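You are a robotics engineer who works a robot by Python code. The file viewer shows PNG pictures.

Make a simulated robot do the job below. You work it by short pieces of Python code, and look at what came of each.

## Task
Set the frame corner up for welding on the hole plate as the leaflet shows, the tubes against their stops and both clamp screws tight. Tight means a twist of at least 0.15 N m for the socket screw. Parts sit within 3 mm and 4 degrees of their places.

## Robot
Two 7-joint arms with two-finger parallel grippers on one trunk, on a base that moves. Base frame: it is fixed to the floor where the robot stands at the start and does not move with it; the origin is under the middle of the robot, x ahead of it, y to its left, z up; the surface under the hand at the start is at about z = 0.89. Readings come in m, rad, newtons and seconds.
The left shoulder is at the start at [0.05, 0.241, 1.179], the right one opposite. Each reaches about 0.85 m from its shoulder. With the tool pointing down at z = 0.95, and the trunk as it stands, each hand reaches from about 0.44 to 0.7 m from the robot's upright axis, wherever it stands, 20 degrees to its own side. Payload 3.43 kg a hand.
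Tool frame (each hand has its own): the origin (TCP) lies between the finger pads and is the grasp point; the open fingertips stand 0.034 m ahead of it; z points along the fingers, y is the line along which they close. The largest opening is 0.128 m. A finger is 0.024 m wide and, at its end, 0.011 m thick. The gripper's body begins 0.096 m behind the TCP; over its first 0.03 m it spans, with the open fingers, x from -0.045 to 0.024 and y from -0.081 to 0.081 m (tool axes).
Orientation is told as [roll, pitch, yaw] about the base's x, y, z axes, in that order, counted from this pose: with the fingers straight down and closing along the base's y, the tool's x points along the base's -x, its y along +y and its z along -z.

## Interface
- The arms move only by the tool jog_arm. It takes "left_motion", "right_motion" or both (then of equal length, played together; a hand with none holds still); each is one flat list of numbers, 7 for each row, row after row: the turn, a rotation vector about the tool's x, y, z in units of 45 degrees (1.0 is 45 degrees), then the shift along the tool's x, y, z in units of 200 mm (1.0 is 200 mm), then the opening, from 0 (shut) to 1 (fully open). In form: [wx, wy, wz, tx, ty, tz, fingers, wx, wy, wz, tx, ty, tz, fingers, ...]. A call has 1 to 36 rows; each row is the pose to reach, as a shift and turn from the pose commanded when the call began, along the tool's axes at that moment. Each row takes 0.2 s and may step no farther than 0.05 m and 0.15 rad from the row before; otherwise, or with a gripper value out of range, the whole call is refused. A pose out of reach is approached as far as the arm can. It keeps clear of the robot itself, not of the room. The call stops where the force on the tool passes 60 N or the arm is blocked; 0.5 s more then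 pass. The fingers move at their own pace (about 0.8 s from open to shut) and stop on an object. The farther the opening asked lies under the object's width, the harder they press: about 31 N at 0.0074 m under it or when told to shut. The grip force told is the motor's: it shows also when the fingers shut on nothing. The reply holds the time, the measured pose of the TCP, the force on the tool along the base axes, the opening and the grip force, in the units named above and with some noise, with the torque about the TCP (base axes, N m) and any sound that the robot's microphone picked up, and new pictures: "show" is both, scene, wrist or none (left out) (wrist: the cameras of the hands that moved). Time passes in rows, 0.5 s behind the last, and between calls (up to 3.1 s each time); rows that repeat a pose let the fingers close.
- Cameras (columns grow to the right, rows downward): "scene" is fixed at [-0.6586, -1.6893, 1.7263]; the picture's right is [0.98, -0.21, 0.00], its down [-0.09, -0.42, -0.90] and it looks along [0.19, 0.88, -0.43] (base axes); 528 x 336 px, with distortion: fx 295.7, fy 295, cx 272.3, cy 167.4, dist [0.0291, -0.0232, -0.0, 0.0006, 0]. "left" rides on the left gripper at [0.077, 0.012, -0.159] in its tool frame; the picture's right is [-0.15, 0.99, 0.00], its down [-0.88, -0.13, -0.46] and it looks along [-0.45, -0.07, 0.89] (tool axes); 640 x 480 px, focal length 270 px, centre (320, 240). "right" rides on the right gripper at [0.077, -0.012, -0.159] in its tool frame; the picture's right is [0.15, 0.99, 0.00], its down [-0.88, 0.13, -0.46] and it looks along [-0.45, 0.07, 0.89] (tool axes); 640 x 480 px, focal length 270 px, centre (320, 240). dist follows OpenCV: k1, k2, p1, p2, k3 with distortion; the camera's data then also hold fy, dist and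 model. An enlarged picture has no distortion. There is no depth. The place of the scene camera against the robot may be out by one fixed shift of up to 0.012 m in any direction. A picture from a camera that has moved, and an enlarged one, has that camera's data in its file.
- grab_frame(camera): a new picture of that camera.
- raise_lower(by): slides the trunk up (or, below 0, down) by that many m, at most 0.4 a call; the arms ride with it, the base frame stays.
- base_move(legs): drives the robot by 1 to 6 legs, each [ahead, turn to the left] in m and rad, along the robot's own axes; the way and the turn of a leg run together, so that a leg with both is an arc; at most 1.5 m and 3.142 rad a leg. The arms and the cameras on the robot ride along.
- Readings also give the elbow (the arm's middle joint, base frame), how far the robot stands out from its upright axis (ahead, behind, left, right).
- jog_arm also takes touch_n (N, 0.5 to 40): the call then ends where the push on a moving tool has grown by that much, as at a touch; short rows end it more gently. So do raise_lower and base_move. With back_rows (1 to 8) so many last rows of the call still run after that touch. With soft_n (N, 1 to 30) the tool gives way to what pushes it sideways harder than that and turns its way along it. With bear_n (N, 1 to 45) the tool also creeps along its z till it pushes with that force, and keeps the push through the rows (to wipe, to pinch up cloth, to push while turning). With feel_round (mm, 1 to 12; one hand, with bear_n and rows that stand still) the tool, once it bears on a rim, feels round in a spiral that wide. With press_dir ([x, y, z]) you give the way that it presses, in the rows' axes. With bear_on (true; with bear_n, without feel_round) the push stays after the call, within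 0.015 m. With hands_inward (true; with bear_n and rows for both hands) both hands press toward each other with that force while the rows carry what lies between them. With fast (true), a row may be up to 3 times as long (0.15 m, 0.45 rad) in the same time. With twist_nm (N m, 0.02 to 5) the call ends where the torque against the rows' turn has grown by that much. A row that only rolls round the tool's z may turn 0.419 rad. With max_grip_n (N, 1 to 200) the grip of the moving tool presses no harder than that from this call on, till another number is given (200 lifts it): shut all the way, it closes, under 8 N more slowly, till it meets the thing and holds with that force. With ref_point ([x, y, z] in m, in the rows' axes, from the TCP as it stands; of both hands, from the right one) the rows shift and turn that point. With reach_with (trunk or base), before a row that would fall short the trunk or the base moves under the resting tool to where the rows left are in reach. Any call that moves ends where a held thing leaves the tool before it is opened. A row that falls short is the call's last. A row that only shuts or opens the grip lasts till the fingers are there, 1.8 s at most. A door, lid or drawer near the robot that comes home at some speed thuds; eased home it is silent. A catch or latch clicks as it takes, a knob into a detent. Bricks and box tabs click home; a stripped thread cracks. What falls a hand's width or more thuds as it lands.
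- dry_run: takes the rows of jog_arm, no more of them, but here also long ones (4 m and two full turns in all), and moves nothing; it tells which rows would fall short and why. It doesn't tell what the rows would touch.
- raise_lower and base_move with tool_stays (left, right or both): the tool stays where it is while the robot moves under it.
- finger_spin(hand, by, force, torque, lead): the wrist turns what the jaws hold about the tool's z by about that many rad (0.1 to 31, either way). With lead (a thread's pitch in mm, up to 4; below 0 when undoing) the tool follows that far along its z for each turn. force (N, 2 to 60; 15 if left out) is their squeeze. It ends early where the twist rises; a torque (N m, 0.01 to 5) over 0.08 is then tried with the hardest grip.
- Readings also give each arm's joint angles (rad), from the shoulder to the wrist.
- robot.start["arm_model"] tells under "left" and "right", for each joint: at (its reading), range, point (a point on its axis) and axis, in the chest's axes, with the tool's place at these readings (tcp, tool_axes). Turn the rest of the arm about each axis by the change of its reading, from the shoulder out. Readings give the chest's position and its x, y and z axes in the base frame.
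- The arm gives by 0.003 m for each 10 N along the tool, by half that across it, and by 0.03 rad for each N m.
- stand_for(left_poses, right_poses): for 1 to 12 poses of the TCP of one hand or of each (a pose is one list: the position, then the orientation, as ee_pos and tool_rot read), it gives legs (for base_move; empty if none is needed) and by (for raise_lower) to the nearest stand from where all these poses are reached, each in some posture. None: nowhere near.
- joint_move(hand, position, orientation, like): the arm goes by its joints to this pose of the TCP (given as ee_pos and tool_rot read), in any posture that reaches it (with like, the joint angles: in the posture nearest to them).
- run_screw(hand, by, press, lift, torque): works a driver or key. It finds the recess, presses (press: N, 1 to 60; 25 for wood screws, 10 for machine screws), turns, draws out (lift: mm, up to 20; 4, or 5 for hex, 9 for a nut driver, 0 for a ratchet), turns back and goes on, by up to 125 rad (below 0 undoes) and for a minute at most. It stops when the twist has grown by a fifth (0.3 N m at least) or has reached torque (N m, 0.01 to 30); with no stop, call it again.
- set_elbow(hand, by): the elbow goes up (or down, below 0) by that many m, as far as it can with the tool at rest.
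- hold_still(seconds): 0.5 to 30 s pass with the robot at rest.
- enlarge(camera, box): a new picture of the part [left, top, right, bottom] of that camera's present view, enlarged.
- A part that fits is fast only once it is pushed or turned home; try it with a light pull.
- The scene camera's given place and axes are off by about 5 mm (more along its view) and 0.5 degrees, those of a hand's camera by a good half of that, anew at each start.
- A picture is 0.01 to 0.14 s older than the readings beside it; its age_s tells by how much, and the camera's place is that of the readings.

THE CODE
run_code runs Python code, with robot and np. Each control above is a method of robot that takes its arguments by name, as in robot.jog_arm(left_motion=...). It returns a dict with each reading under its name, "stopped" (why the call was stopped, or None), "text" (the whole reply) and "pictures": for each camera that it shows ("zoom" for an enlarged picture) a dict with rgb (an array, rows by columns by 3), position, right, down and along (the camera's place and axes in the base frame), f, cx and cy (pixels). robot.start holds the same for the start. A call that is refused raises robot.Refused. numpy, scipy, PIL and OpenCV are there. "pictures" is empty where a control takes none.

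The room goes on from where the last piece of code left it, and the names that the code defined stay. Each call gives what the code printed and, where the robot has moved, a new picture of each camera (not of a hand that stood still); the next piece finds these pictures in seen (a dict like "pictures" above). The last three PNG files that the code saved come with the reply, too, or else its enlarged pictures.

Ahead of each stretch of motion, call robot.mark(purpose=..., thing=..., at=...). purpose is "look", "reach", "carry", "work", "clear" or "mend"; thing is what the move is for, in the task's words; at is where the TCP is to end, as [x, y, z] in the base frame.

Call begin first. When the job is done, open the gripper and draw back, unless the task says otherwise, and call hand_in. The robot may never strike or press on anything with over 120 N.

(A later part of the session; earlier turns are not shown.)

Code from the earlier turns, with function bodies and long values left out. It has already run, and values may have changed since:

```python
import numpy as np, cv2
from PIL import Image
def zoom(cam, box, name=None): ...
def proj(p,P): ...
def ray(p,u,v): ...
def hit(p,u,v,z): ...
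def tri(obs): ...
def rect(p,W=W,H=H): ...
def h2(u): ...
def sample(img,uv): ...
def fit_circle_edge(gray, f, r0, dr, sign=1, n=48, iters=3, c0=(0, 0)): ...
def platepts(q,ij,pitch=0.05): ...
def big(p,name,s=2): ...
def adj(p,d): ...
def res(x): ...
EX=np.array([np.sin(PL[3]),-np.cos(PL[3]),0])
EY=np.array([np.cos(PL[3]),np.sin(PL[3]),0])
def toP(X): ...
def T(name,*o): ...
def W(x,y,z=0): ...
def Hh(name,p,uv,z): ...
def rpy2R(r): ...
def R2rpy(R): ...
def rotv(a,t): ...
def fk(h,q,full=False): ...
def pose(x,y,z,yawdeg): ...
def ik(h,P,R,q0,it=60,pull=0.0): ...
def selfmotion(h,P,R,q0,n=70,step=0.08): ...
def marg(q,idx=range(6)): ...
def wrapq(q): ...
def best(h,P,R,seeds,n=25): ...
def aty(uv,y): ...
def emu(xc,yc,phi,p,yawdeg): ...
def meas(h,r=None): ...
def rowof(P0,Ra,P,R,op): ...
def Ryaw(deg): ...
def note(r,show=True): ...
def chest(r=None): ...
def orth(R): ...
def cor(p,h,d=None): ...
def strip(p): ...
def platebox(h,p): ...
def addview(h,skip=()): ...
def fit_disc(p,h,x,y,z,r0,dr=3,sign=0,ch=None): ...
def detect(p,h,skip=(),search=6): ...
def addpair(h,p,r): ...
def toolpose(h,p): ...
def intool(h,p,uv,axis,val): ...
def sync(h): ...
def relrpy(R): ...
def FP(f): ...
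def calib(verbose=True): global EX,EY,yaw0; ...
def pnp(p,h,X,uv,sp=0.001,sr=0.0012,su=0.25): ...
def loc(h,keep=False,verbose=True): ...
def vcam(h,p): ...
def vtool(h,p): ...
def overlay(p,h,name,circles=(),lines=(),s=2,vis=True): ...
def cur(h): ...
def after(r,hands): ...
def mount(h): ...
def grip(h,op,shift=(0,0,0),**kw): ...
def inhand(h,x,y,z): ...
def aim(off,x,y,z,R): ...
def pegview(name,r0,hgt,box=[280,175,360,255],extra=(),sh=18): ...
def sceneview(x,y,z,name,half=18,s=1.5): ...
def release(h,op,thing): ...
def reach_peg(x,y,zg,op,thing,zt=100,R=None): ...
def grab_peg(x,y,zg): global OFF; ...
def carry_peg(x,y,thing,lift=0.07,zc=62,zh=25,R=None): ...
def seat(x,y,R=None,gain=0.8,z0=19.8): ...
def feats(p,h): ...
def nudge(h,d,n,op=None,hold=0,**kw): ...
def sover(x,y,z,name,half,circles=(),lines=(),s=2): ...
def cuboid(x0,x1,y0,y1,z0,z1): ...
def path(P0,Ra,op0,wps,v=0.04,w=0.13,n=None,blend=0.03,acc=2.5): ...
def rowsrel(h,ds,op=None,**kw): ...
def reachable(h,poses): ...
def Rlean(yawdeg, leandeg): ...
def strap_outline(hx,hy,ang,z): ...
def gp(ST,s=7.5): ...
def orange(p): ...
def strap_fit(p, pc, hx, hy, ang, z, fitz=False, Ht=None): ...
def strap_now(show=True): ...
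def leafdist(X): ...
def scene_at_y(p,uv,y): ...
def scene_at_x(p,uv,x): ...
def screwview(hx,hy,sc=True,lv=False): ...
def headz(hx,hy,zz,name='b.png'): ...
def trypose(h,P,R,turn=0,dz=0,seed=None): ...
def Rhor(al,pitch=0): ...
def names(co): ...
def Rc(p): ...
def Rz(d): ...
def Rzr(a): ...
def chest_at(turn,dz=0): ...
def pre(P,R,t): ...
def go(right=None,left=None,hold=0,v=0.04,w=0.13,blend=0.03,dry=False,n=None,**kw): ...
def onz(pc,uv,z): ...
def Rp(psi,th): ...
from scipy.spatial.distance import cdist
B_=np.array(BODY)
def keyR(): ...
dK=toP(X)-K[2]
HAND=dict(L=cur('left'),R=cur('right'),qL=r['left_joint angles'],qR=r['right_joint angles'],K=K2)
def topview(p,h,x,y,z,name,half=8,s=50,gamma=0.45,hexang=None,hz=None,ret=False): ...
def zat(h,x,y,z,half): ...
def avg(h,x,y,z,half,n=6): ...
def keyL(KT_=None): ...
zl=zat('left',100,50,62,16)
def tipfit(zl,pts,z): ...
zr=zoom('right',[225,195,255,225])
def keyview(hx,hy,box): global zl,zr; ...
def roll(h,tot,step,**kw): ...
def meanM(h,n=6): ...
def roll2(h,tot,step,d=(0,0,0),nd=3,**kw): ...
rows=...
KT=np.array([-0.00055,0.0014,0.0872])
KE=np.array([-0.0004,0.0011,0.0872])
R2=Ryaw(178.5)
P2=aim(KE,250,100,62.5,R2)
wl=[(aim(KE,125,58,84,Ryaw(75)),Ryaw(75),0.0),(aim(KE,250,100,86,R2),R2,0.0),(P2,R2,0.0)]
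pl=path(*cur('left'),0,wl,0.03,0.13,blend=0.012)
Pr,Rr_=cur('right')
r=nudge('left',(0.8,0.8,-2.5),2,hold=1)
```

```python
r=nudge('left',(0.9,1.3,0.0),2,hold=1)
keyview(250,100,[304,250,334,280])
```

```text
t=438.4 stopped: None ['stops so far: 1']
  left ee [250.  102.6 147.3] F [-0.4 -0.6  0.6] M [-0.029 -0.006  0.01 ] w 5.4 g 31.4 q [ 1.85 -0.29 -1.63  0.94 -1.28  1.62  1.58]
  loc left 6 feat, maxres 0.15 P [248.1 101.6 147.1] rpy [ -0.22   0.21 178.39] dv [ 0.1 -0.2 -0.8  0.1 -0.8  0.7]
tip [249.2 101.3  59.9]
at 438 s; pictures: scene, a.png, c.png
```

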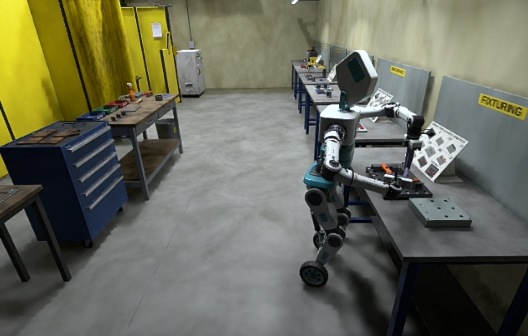

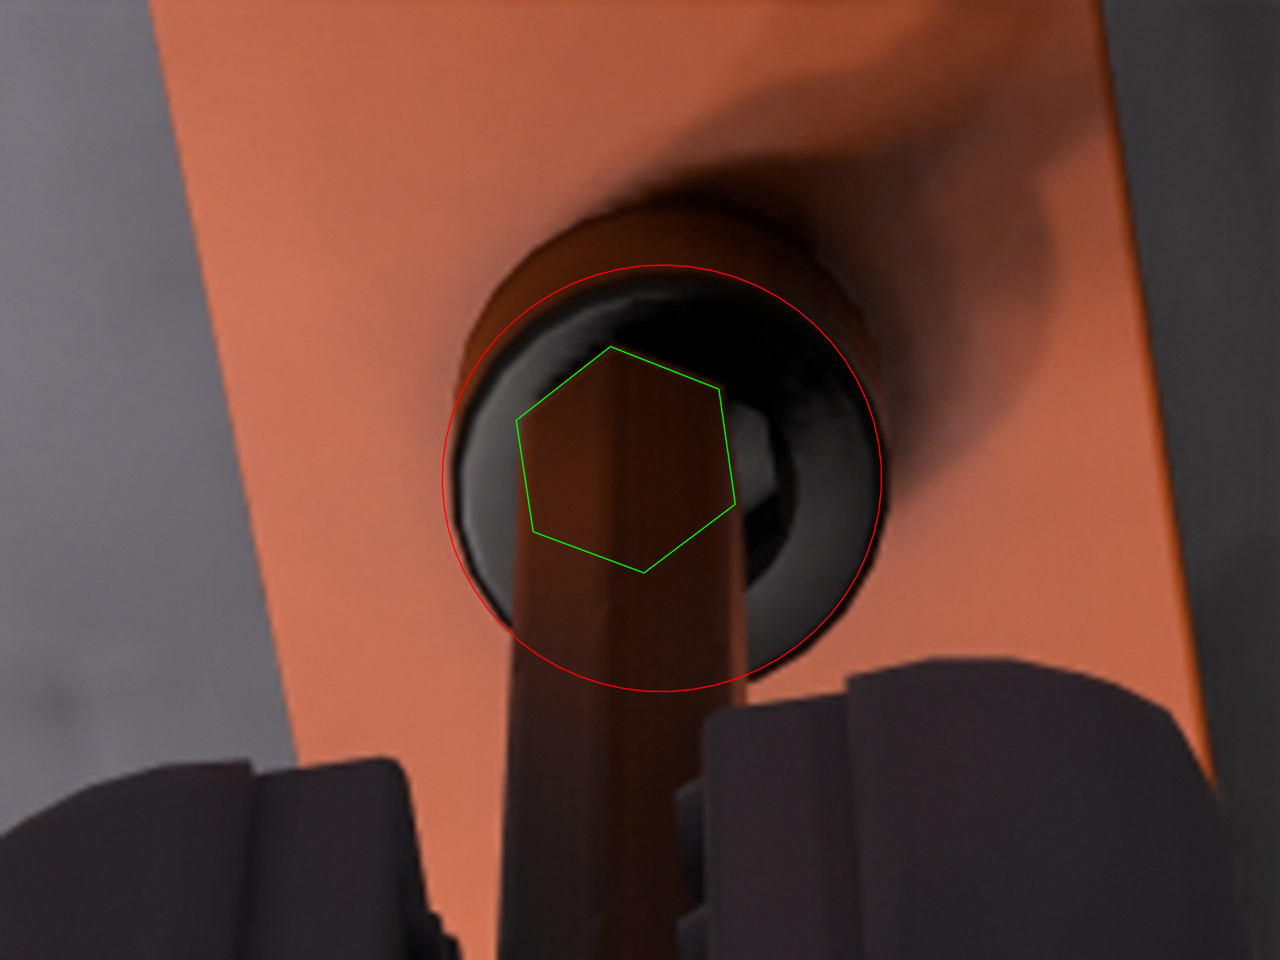

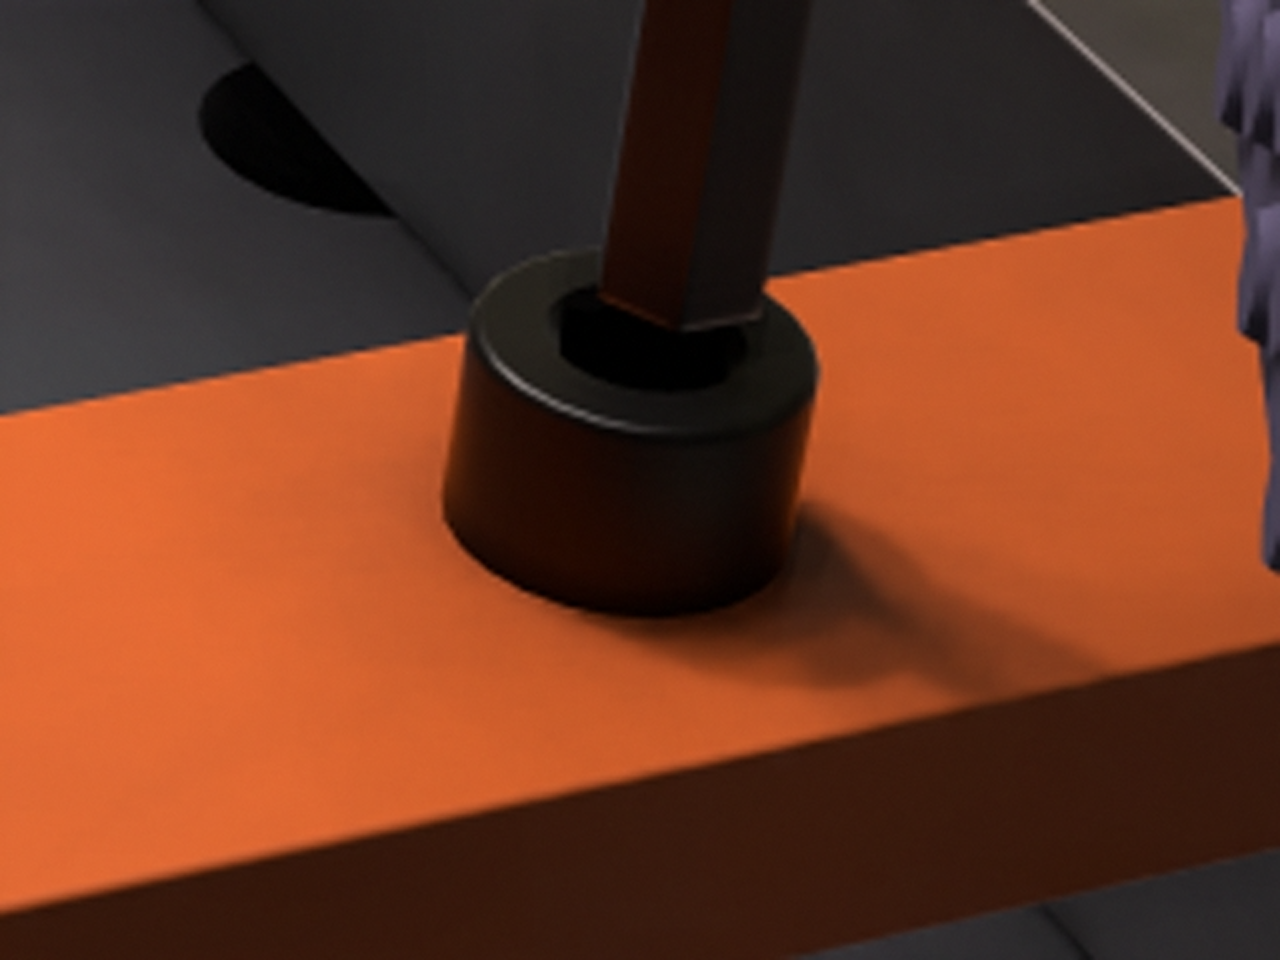

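```python
def reltri(hx,hy,lk,ls,rk,rs):
    S=W(hx,hy,58); obs=[]
    for p,h,k,s_ in((zl,'left',lk,ls),(zr,'right',rk,rs)):
        pc=dict(vcam(h,p)); d=np.linalg.norm(S-pc['position'])
        if h=='right': d=np.linalg.norm(S-pc['position']-(EX*dK[0]+EY*dK[1]+np.array([0,0,dK[2]]))/1000)
        pc['position']=S-d*ray(pc,*h2(s_)); obs.append((pc,*h2(k)))
    X,e=tri(obs); print('offset',toP(X)-[hx,hy,58],e); return toP(X)-[hx,hy,58]
def br(p,name,top=110,box=None,s=3):
    im=cv2.resize(p['rgb'],None,fx=2,fy=2,interpolation=cv2.INTER_CUBIC)
    im=(np.clip(im/top,0,1)**0.55*255).astype(np.uint8)
    x0,y0,x1,y1=box; im=cv2.resize(im[y0:y1,x0:x1],None,fx=2,fy=2,interpolation=cv2.INTER_CUBIC); Image.fromarray(im).save(name)
br(zl,'a.png',box=(420,240,920,720)); br(zr,'c.png',box=(420,200,860,480))
reltri(250,100,(629,460),(671,485),(684,297),(648,335))
```

```text
offset [-0.8  1.5  1. ] [array([ 2.9, -4.6]), array([-3.8, -1.9])]
at 438 s; pictures: a.png, c.png
```

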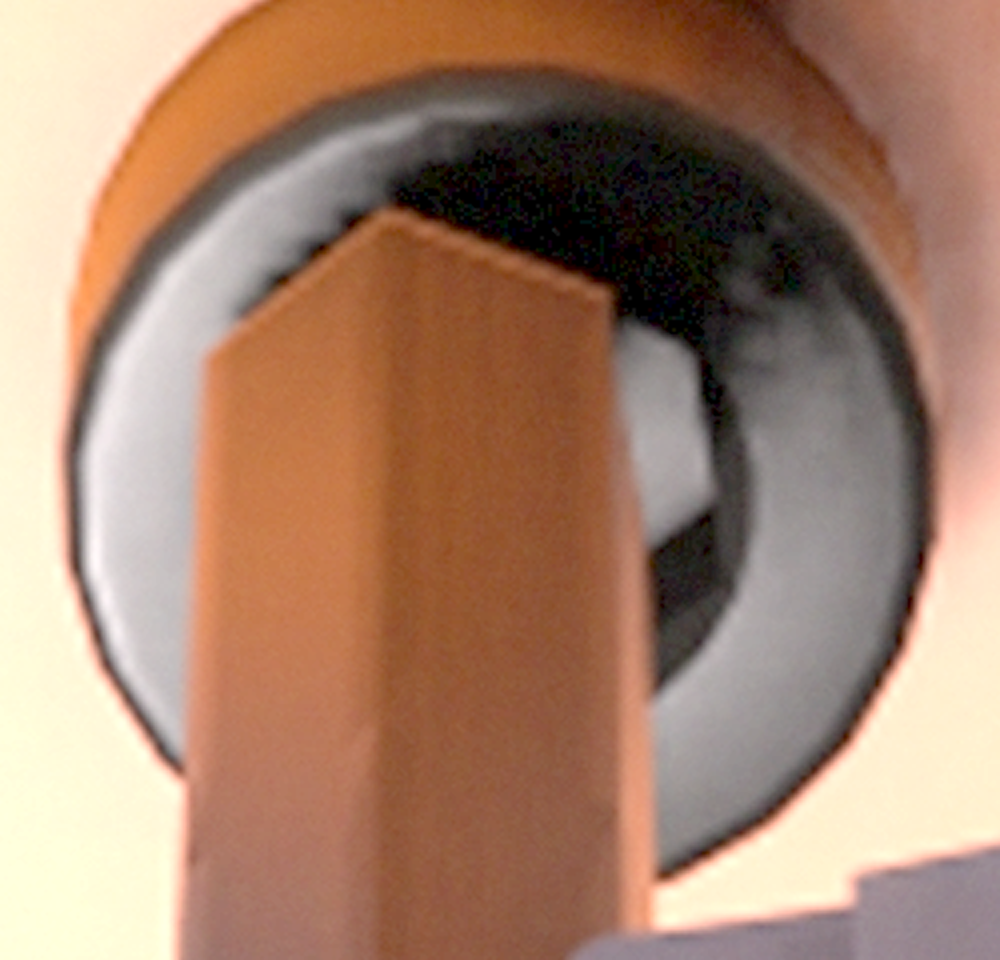

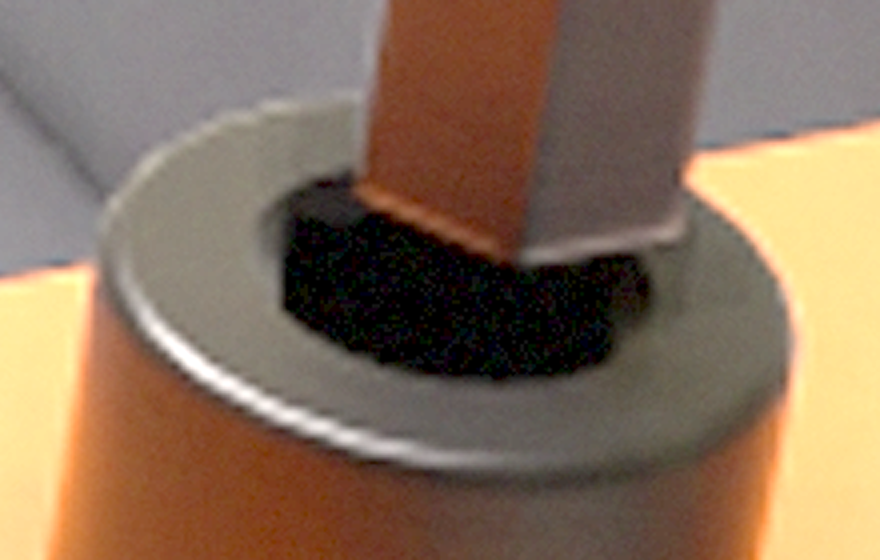

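```python
o=reltri(250,100,(636,460),(671,490),(683.5,285),(648,337))
r=nudge('left',(-0.8*o[0],-0.8*o[1],-0.6),2,hold=1)
keyview(250,100,[304,250,334,280])
br(zl,'a.png',box=(420,240,920,720)); br(zr,'c.png',box=(420,200,860,480))
```

```text
offset [-0.7  1.6  1.6] [array([ 0.7, -1.1]), array([-0.9, -0.5])]
t=439.1 stopped: None ['stops so far: 1']
  left ee [249.2  98.9 147. ] F [-0.6 -0.5  0.7] M [0.029 0.006 0.01 ] w 5.4 g 30.4 q [ 1.85 -0.29 -1.63  0.95 -1.28  1.62  1.59]
  loc left 6 feat, maxres 0.10 P [248.3 100.  147.3] rpy [ -0.18   0.22 178.4 ] dv [-1.   1.8  0.1 -0.5 -0.4  0.3]
tip [249.4  99.8  60.1]
at 439 s; pictures: scene, a.png, c.png
```

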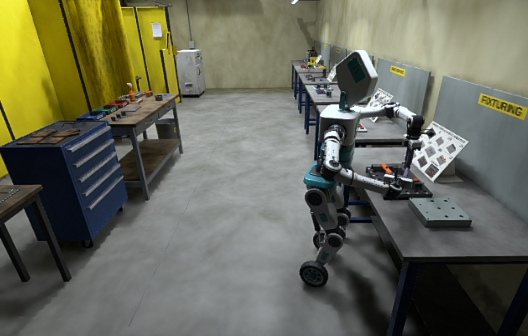

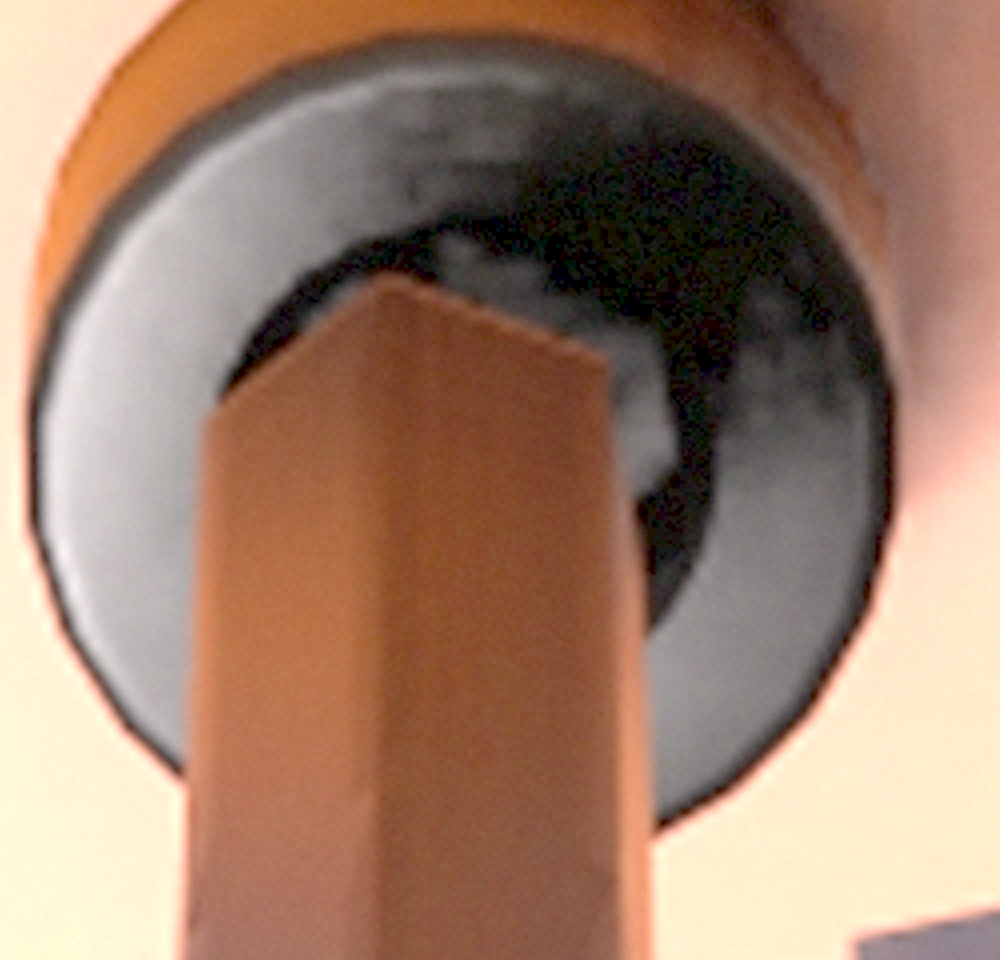

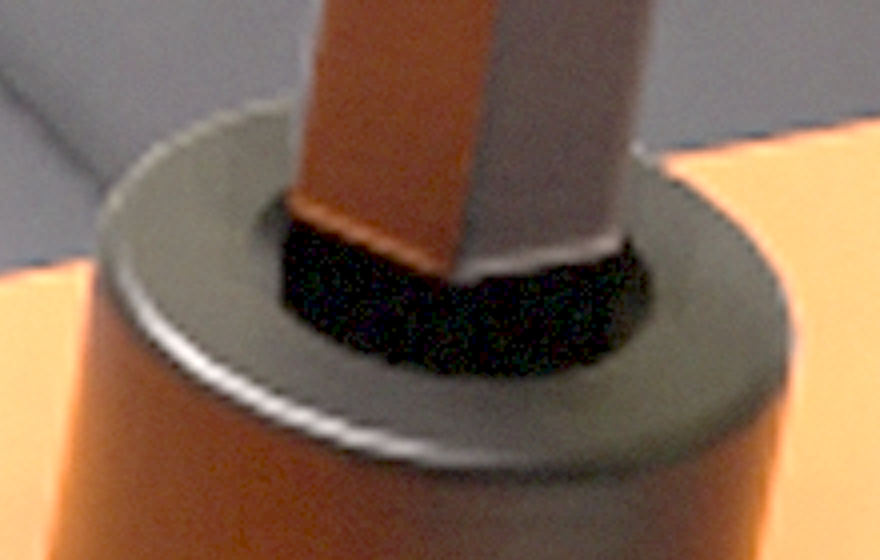

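```python
o=reltri(250,100,(634.5,493),(651,473.5),(652.5,293),(648,336))
s=(-o[0],-o[1])
r=rowsrel('left',[(*s,-z_) for z_ in (0.4,1.0,1.7,2.4,3.2,4.0,4.8,5.6,6.4,7.2,8.0)],touch_n=4)
keyview(250,100,[304,250,334,280])
br(zl,'a.png',box=(420,240,920,720)); br(zr,'c.png',box=(420,200,860,480))
```

```text
offset [-0.4  0.1  1.6] [array([ 0.9, -1.4]), array([-1.2, -0.6])]
t=441.8 stopped: stopped in row 11 (left hand): the force on the tool changed by as much as was asked; the commanded pose now lies on the row's line, as far along as the tool got ['stops so far: 1', "stopped in row 11 (left hand): the force on the tool changed by as much as was asked; the commanded pose now lies on the row's line, as far along as the tool got"]
  left ee [250.4  98.4 141.8] F [-0.1  0.7 -0.2] M [ 0.012 -0.008  0.02 ] w 5.4 g 31.3 q [ 1.84 -0.3  -1.64  0.95 -1.29  1.61  1.59]
  loc left 6 feat, maxres 0.15 P [249.   99.7 140.9] rpy [ -0.18   0.31 178.39] dv [-0.   0.9 -0.8 -0.1  0.   0.7]
tip [250.1  99.6  53.7]
at 442 s; pictures: scene, left, a.png, c.png
```

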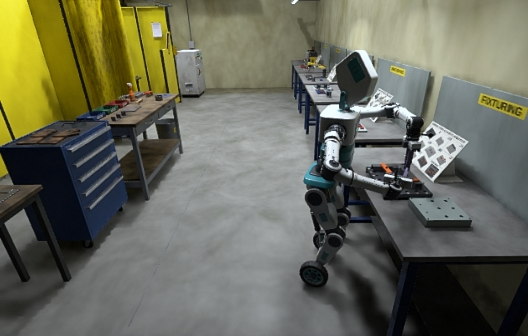

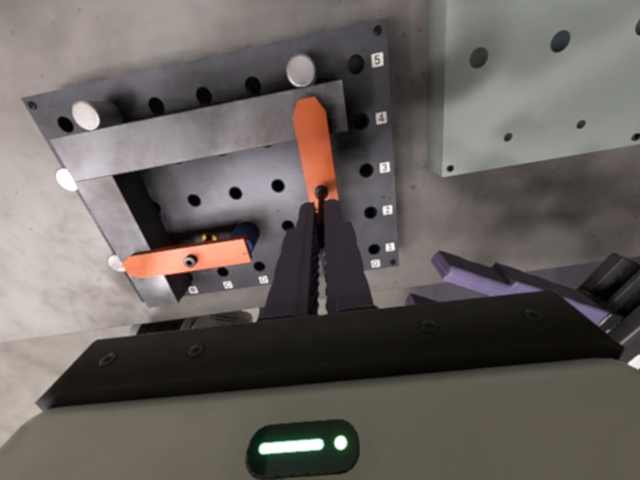

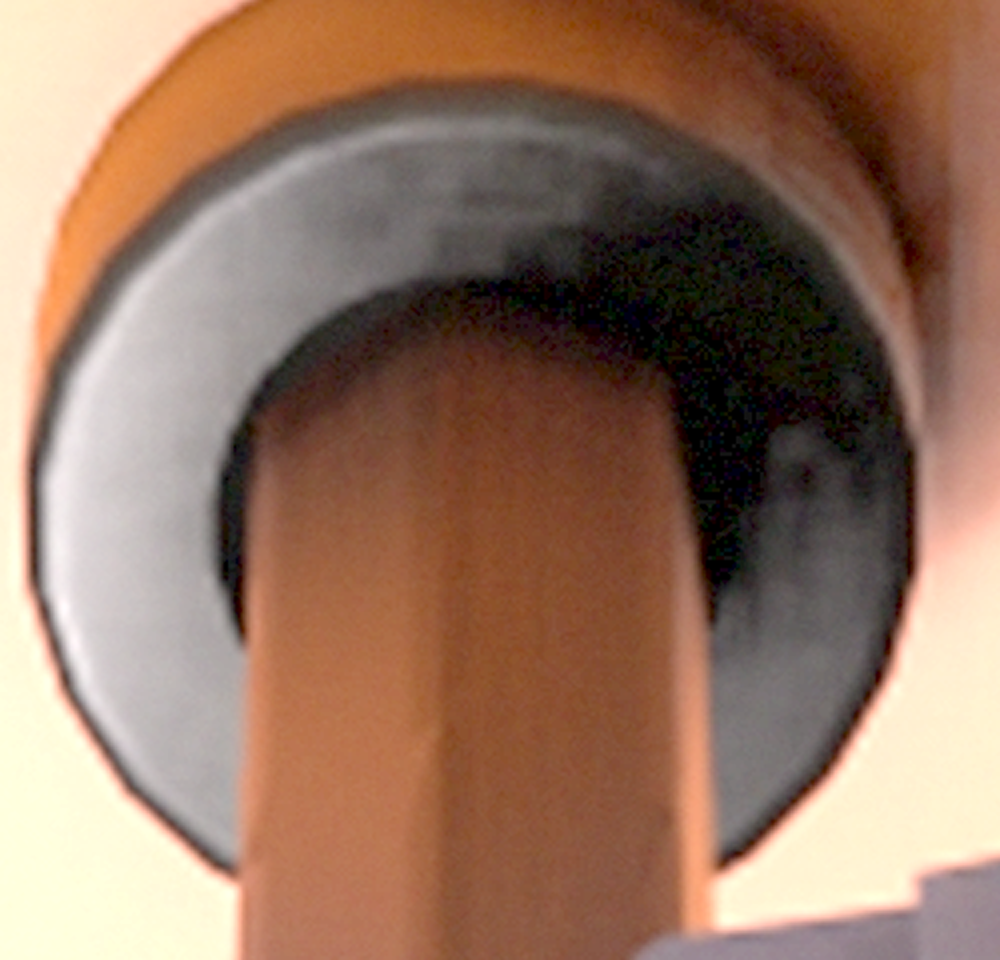

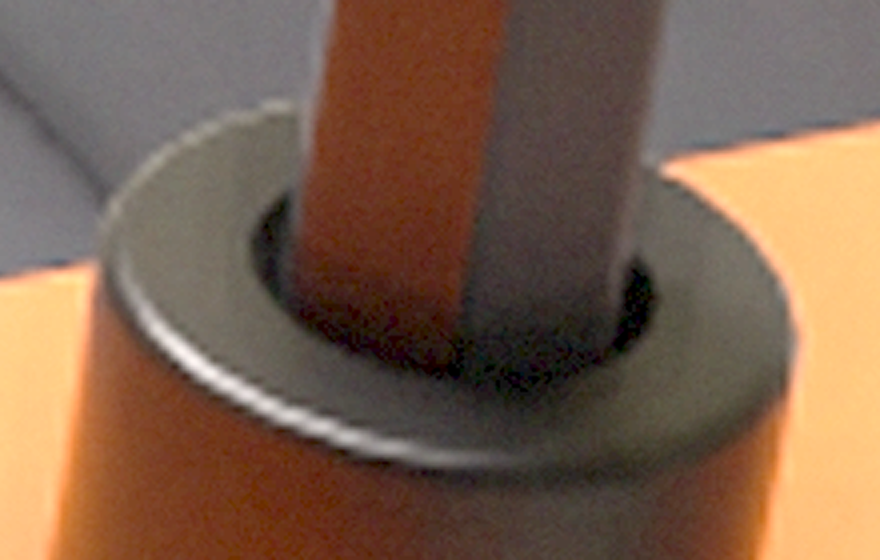

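```python
robot.mark(purpose='work',thing='clamp screw',at=list(cur('left')[0]))
r=roll2('left',1.2,0.06,twist_nm=0.27,ref_point=[-0.0007,0,0.09])
keyview(250,100,[304,250,334,280])
```

```text
t=446.1 stopped: None ['stops so far: 1']
  left ee [250.2  99.6 140.6] F [-1.3  1.7  0.1] M [0.054 0.083 0.12 ] w 5.4 g 31.4 q [ 1.8  -0.3  -1.58  0.94 -1.35  1.65  0.4 ]
  loc left 5 feat, maxres 0.15 P [250.8 100.5 141. ] rpy [ -0.54  -0.38 110.06] dv [-0.7  0.8 -1.6 -0.1  0.4 -1.6]
tip [249.9  99.6  53.8]
at 446 s; pictures: scene, right, left, a.png, c.png
```

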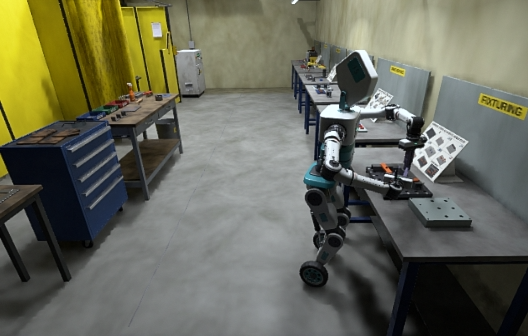

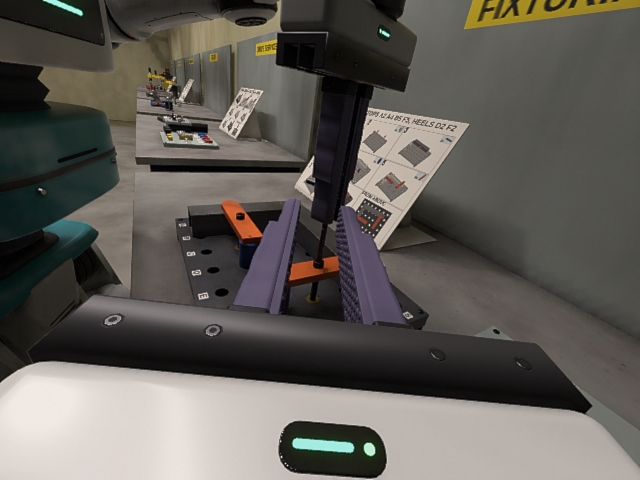

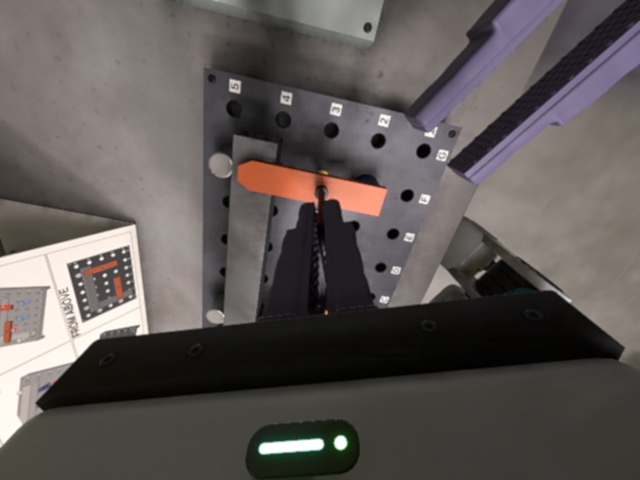

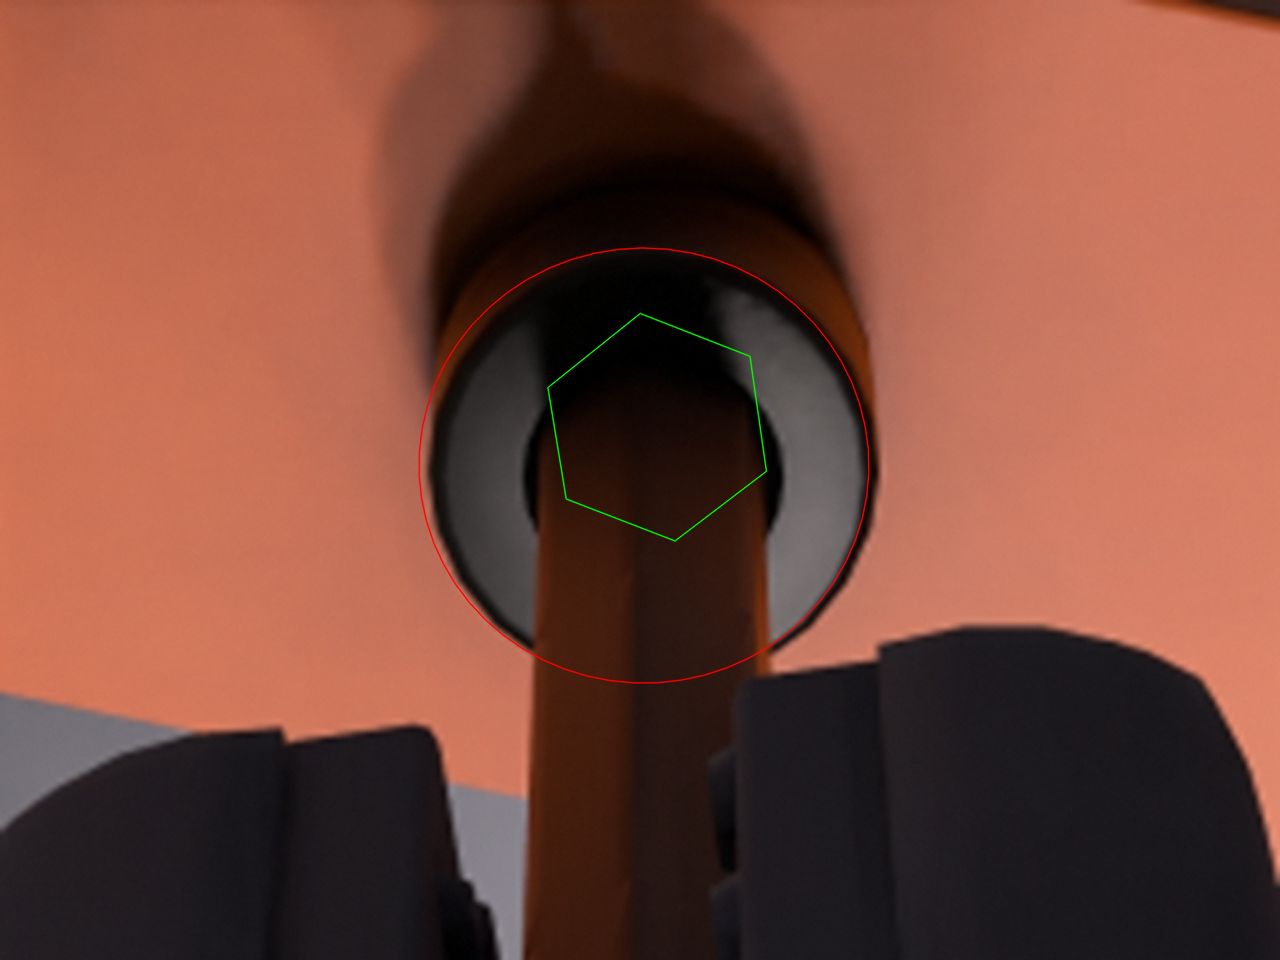

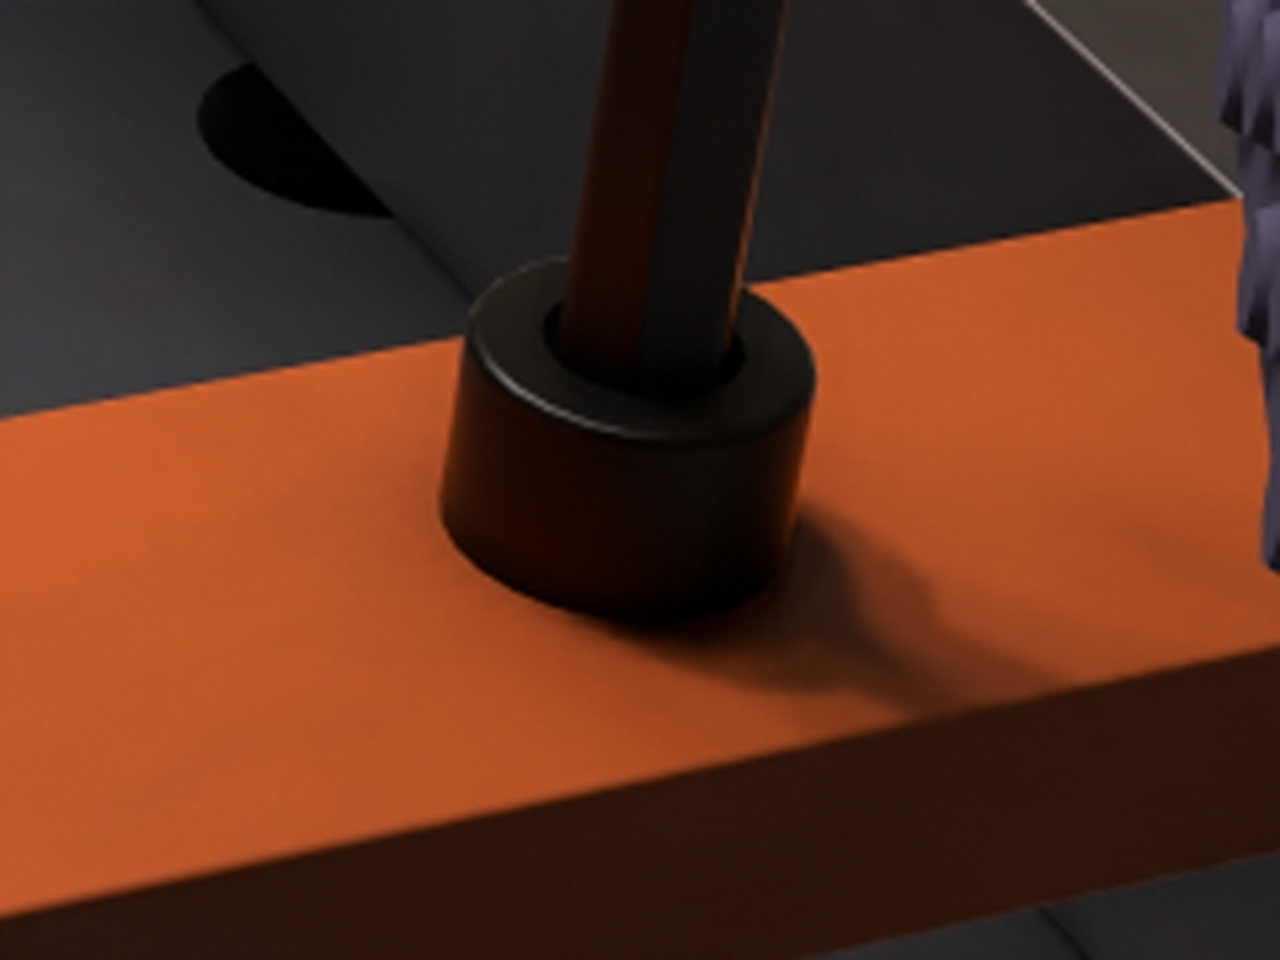

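```python
r=roll2('left',0.8,0.05,d=(-0.2,0.25,0),twist_nm=0.2,ref_point=[-0.0007,0,0.09])
r2=robot.hold_still(seconds=0.5); print(r2['left_moment'],r2['left_force'],r2['left_width'])
keyview(250,100,[304,250,334,280])
```

```text
t=451.3 stopped: None ['stops so far: 1']
  left ee [250.1  99.7 140.5] F [-2.5  1.9  2. ] M [0.243 0.154 0.27 ] w 5.5 g 30.6 q [ 1.78 -0.3  -1.55  0.94 -1.39  1.66 -0.39]
  loc left 7 feat, maxres 0.21 P [251.2 100.2 140.9] rpy [-0.42 -0.32 64.37] dv [ 0.8  0.6 -0.9  0.3  0.2 -0.2]
[0.03, -0.23, 0.26] [2.9, 2.6, 1.4] 0.0055
tip [249.9  99.9  53.7]
at 452 s; pictures: scene, right, left, a.png, c.png
```

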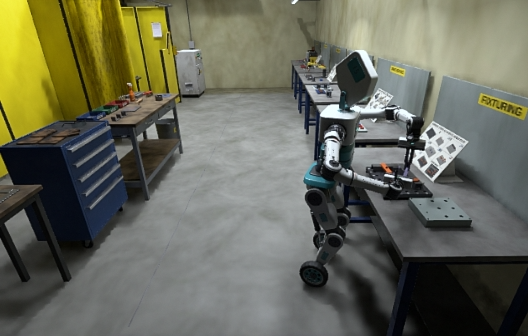

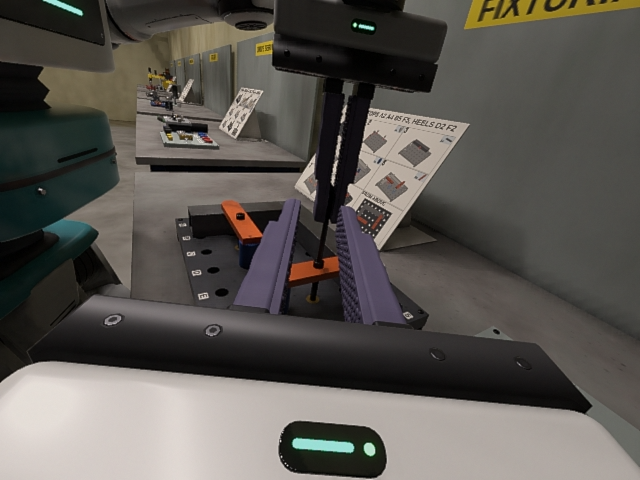

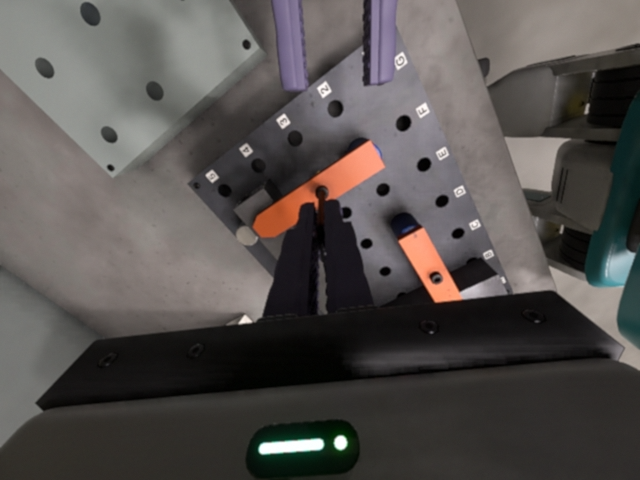

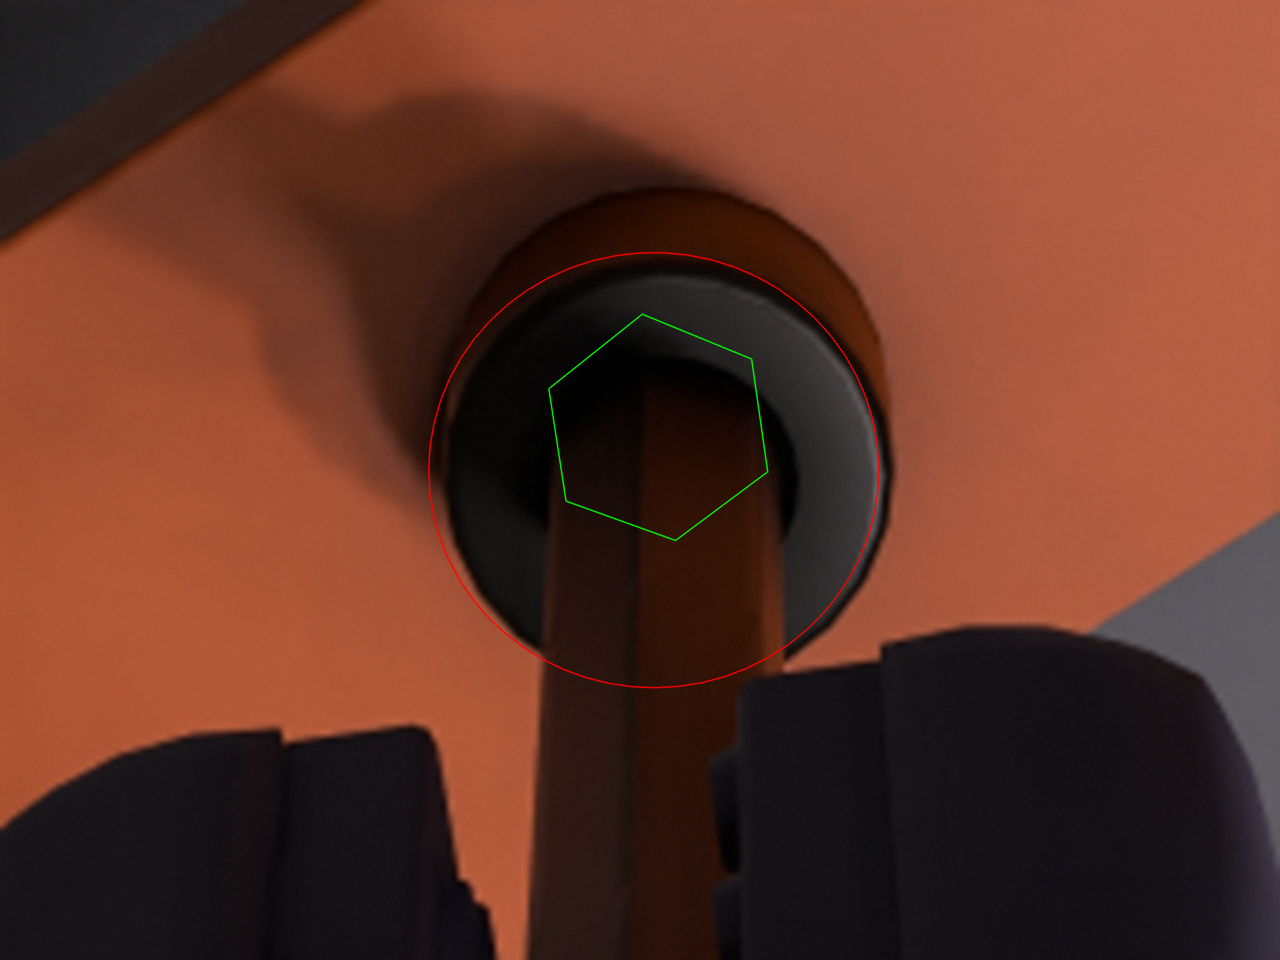

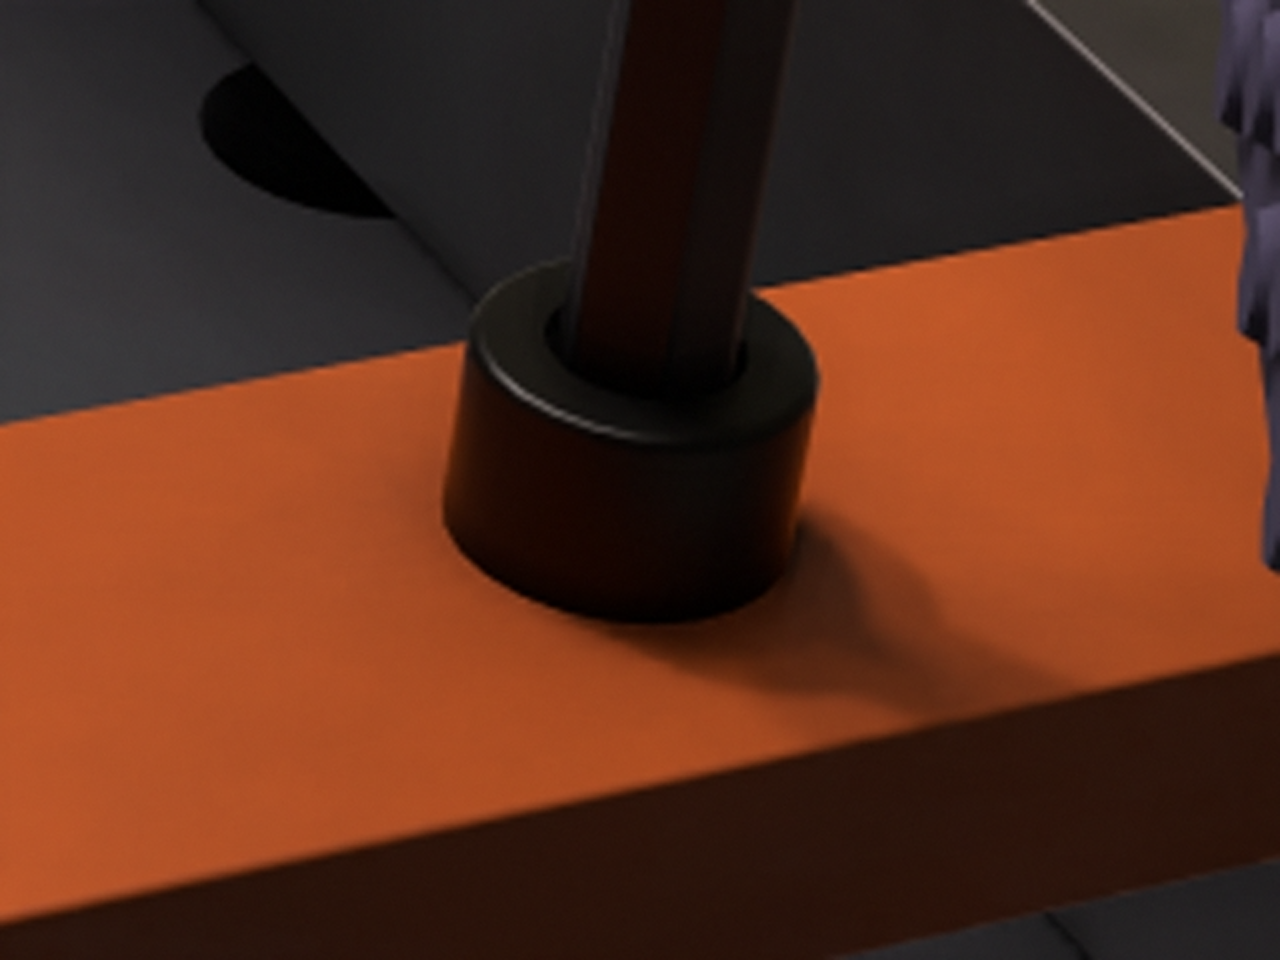

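```python
PLh,RLh=HAND['L']
robot.mark(purpose='carry',thing='hex key',at=list(PLh))
P,R=cur('left'); dv=R.T@(EX*-0.35+EY*0.35)/200
rows=[]
for a_,z_,k_ in [(-0.05,0,.5),(-0.09,0,1),(-0.10,1.5,1),(-0.10,4,1),(-0.10,8,1),(-0.10,13,1)]: rows+=[0,0,a_/(np.pi/4),float(dv[0]*k_),float(dv[1]*k_),-z_/200,0]
r=robot.jog_arm(left_motion=rows,touch_n=8); after(r,['left'])
keyview(250,100,[304,250,334,280])
topview(zl,'left',250,100,57.5,'b.png')
```

```text
t=453.5 stopped: None ['stops so far: 1']
  left ee [247.9  98.7 153.9] F [-0.8 -0.4  0. ] M [ 0.004 -0.02  -0.01 ] w 5.4 g 31.0 q [ 1.8  -0.29 -1.53  0.95 -1.37  1.68 -0.3 ]
  loc left 7 feat, maxres 0.20 P [248.7  99.9 154.7] rpy [-3.300e-01 -6.000e-02  6.959e+01] dv [-0.3  1.4 -2.8  0.  -0.9 -0.2]
tip [247.8  99.2  67.5]
at 453 s; pictures: scene, right, left, a.png, c.png, b.png
```

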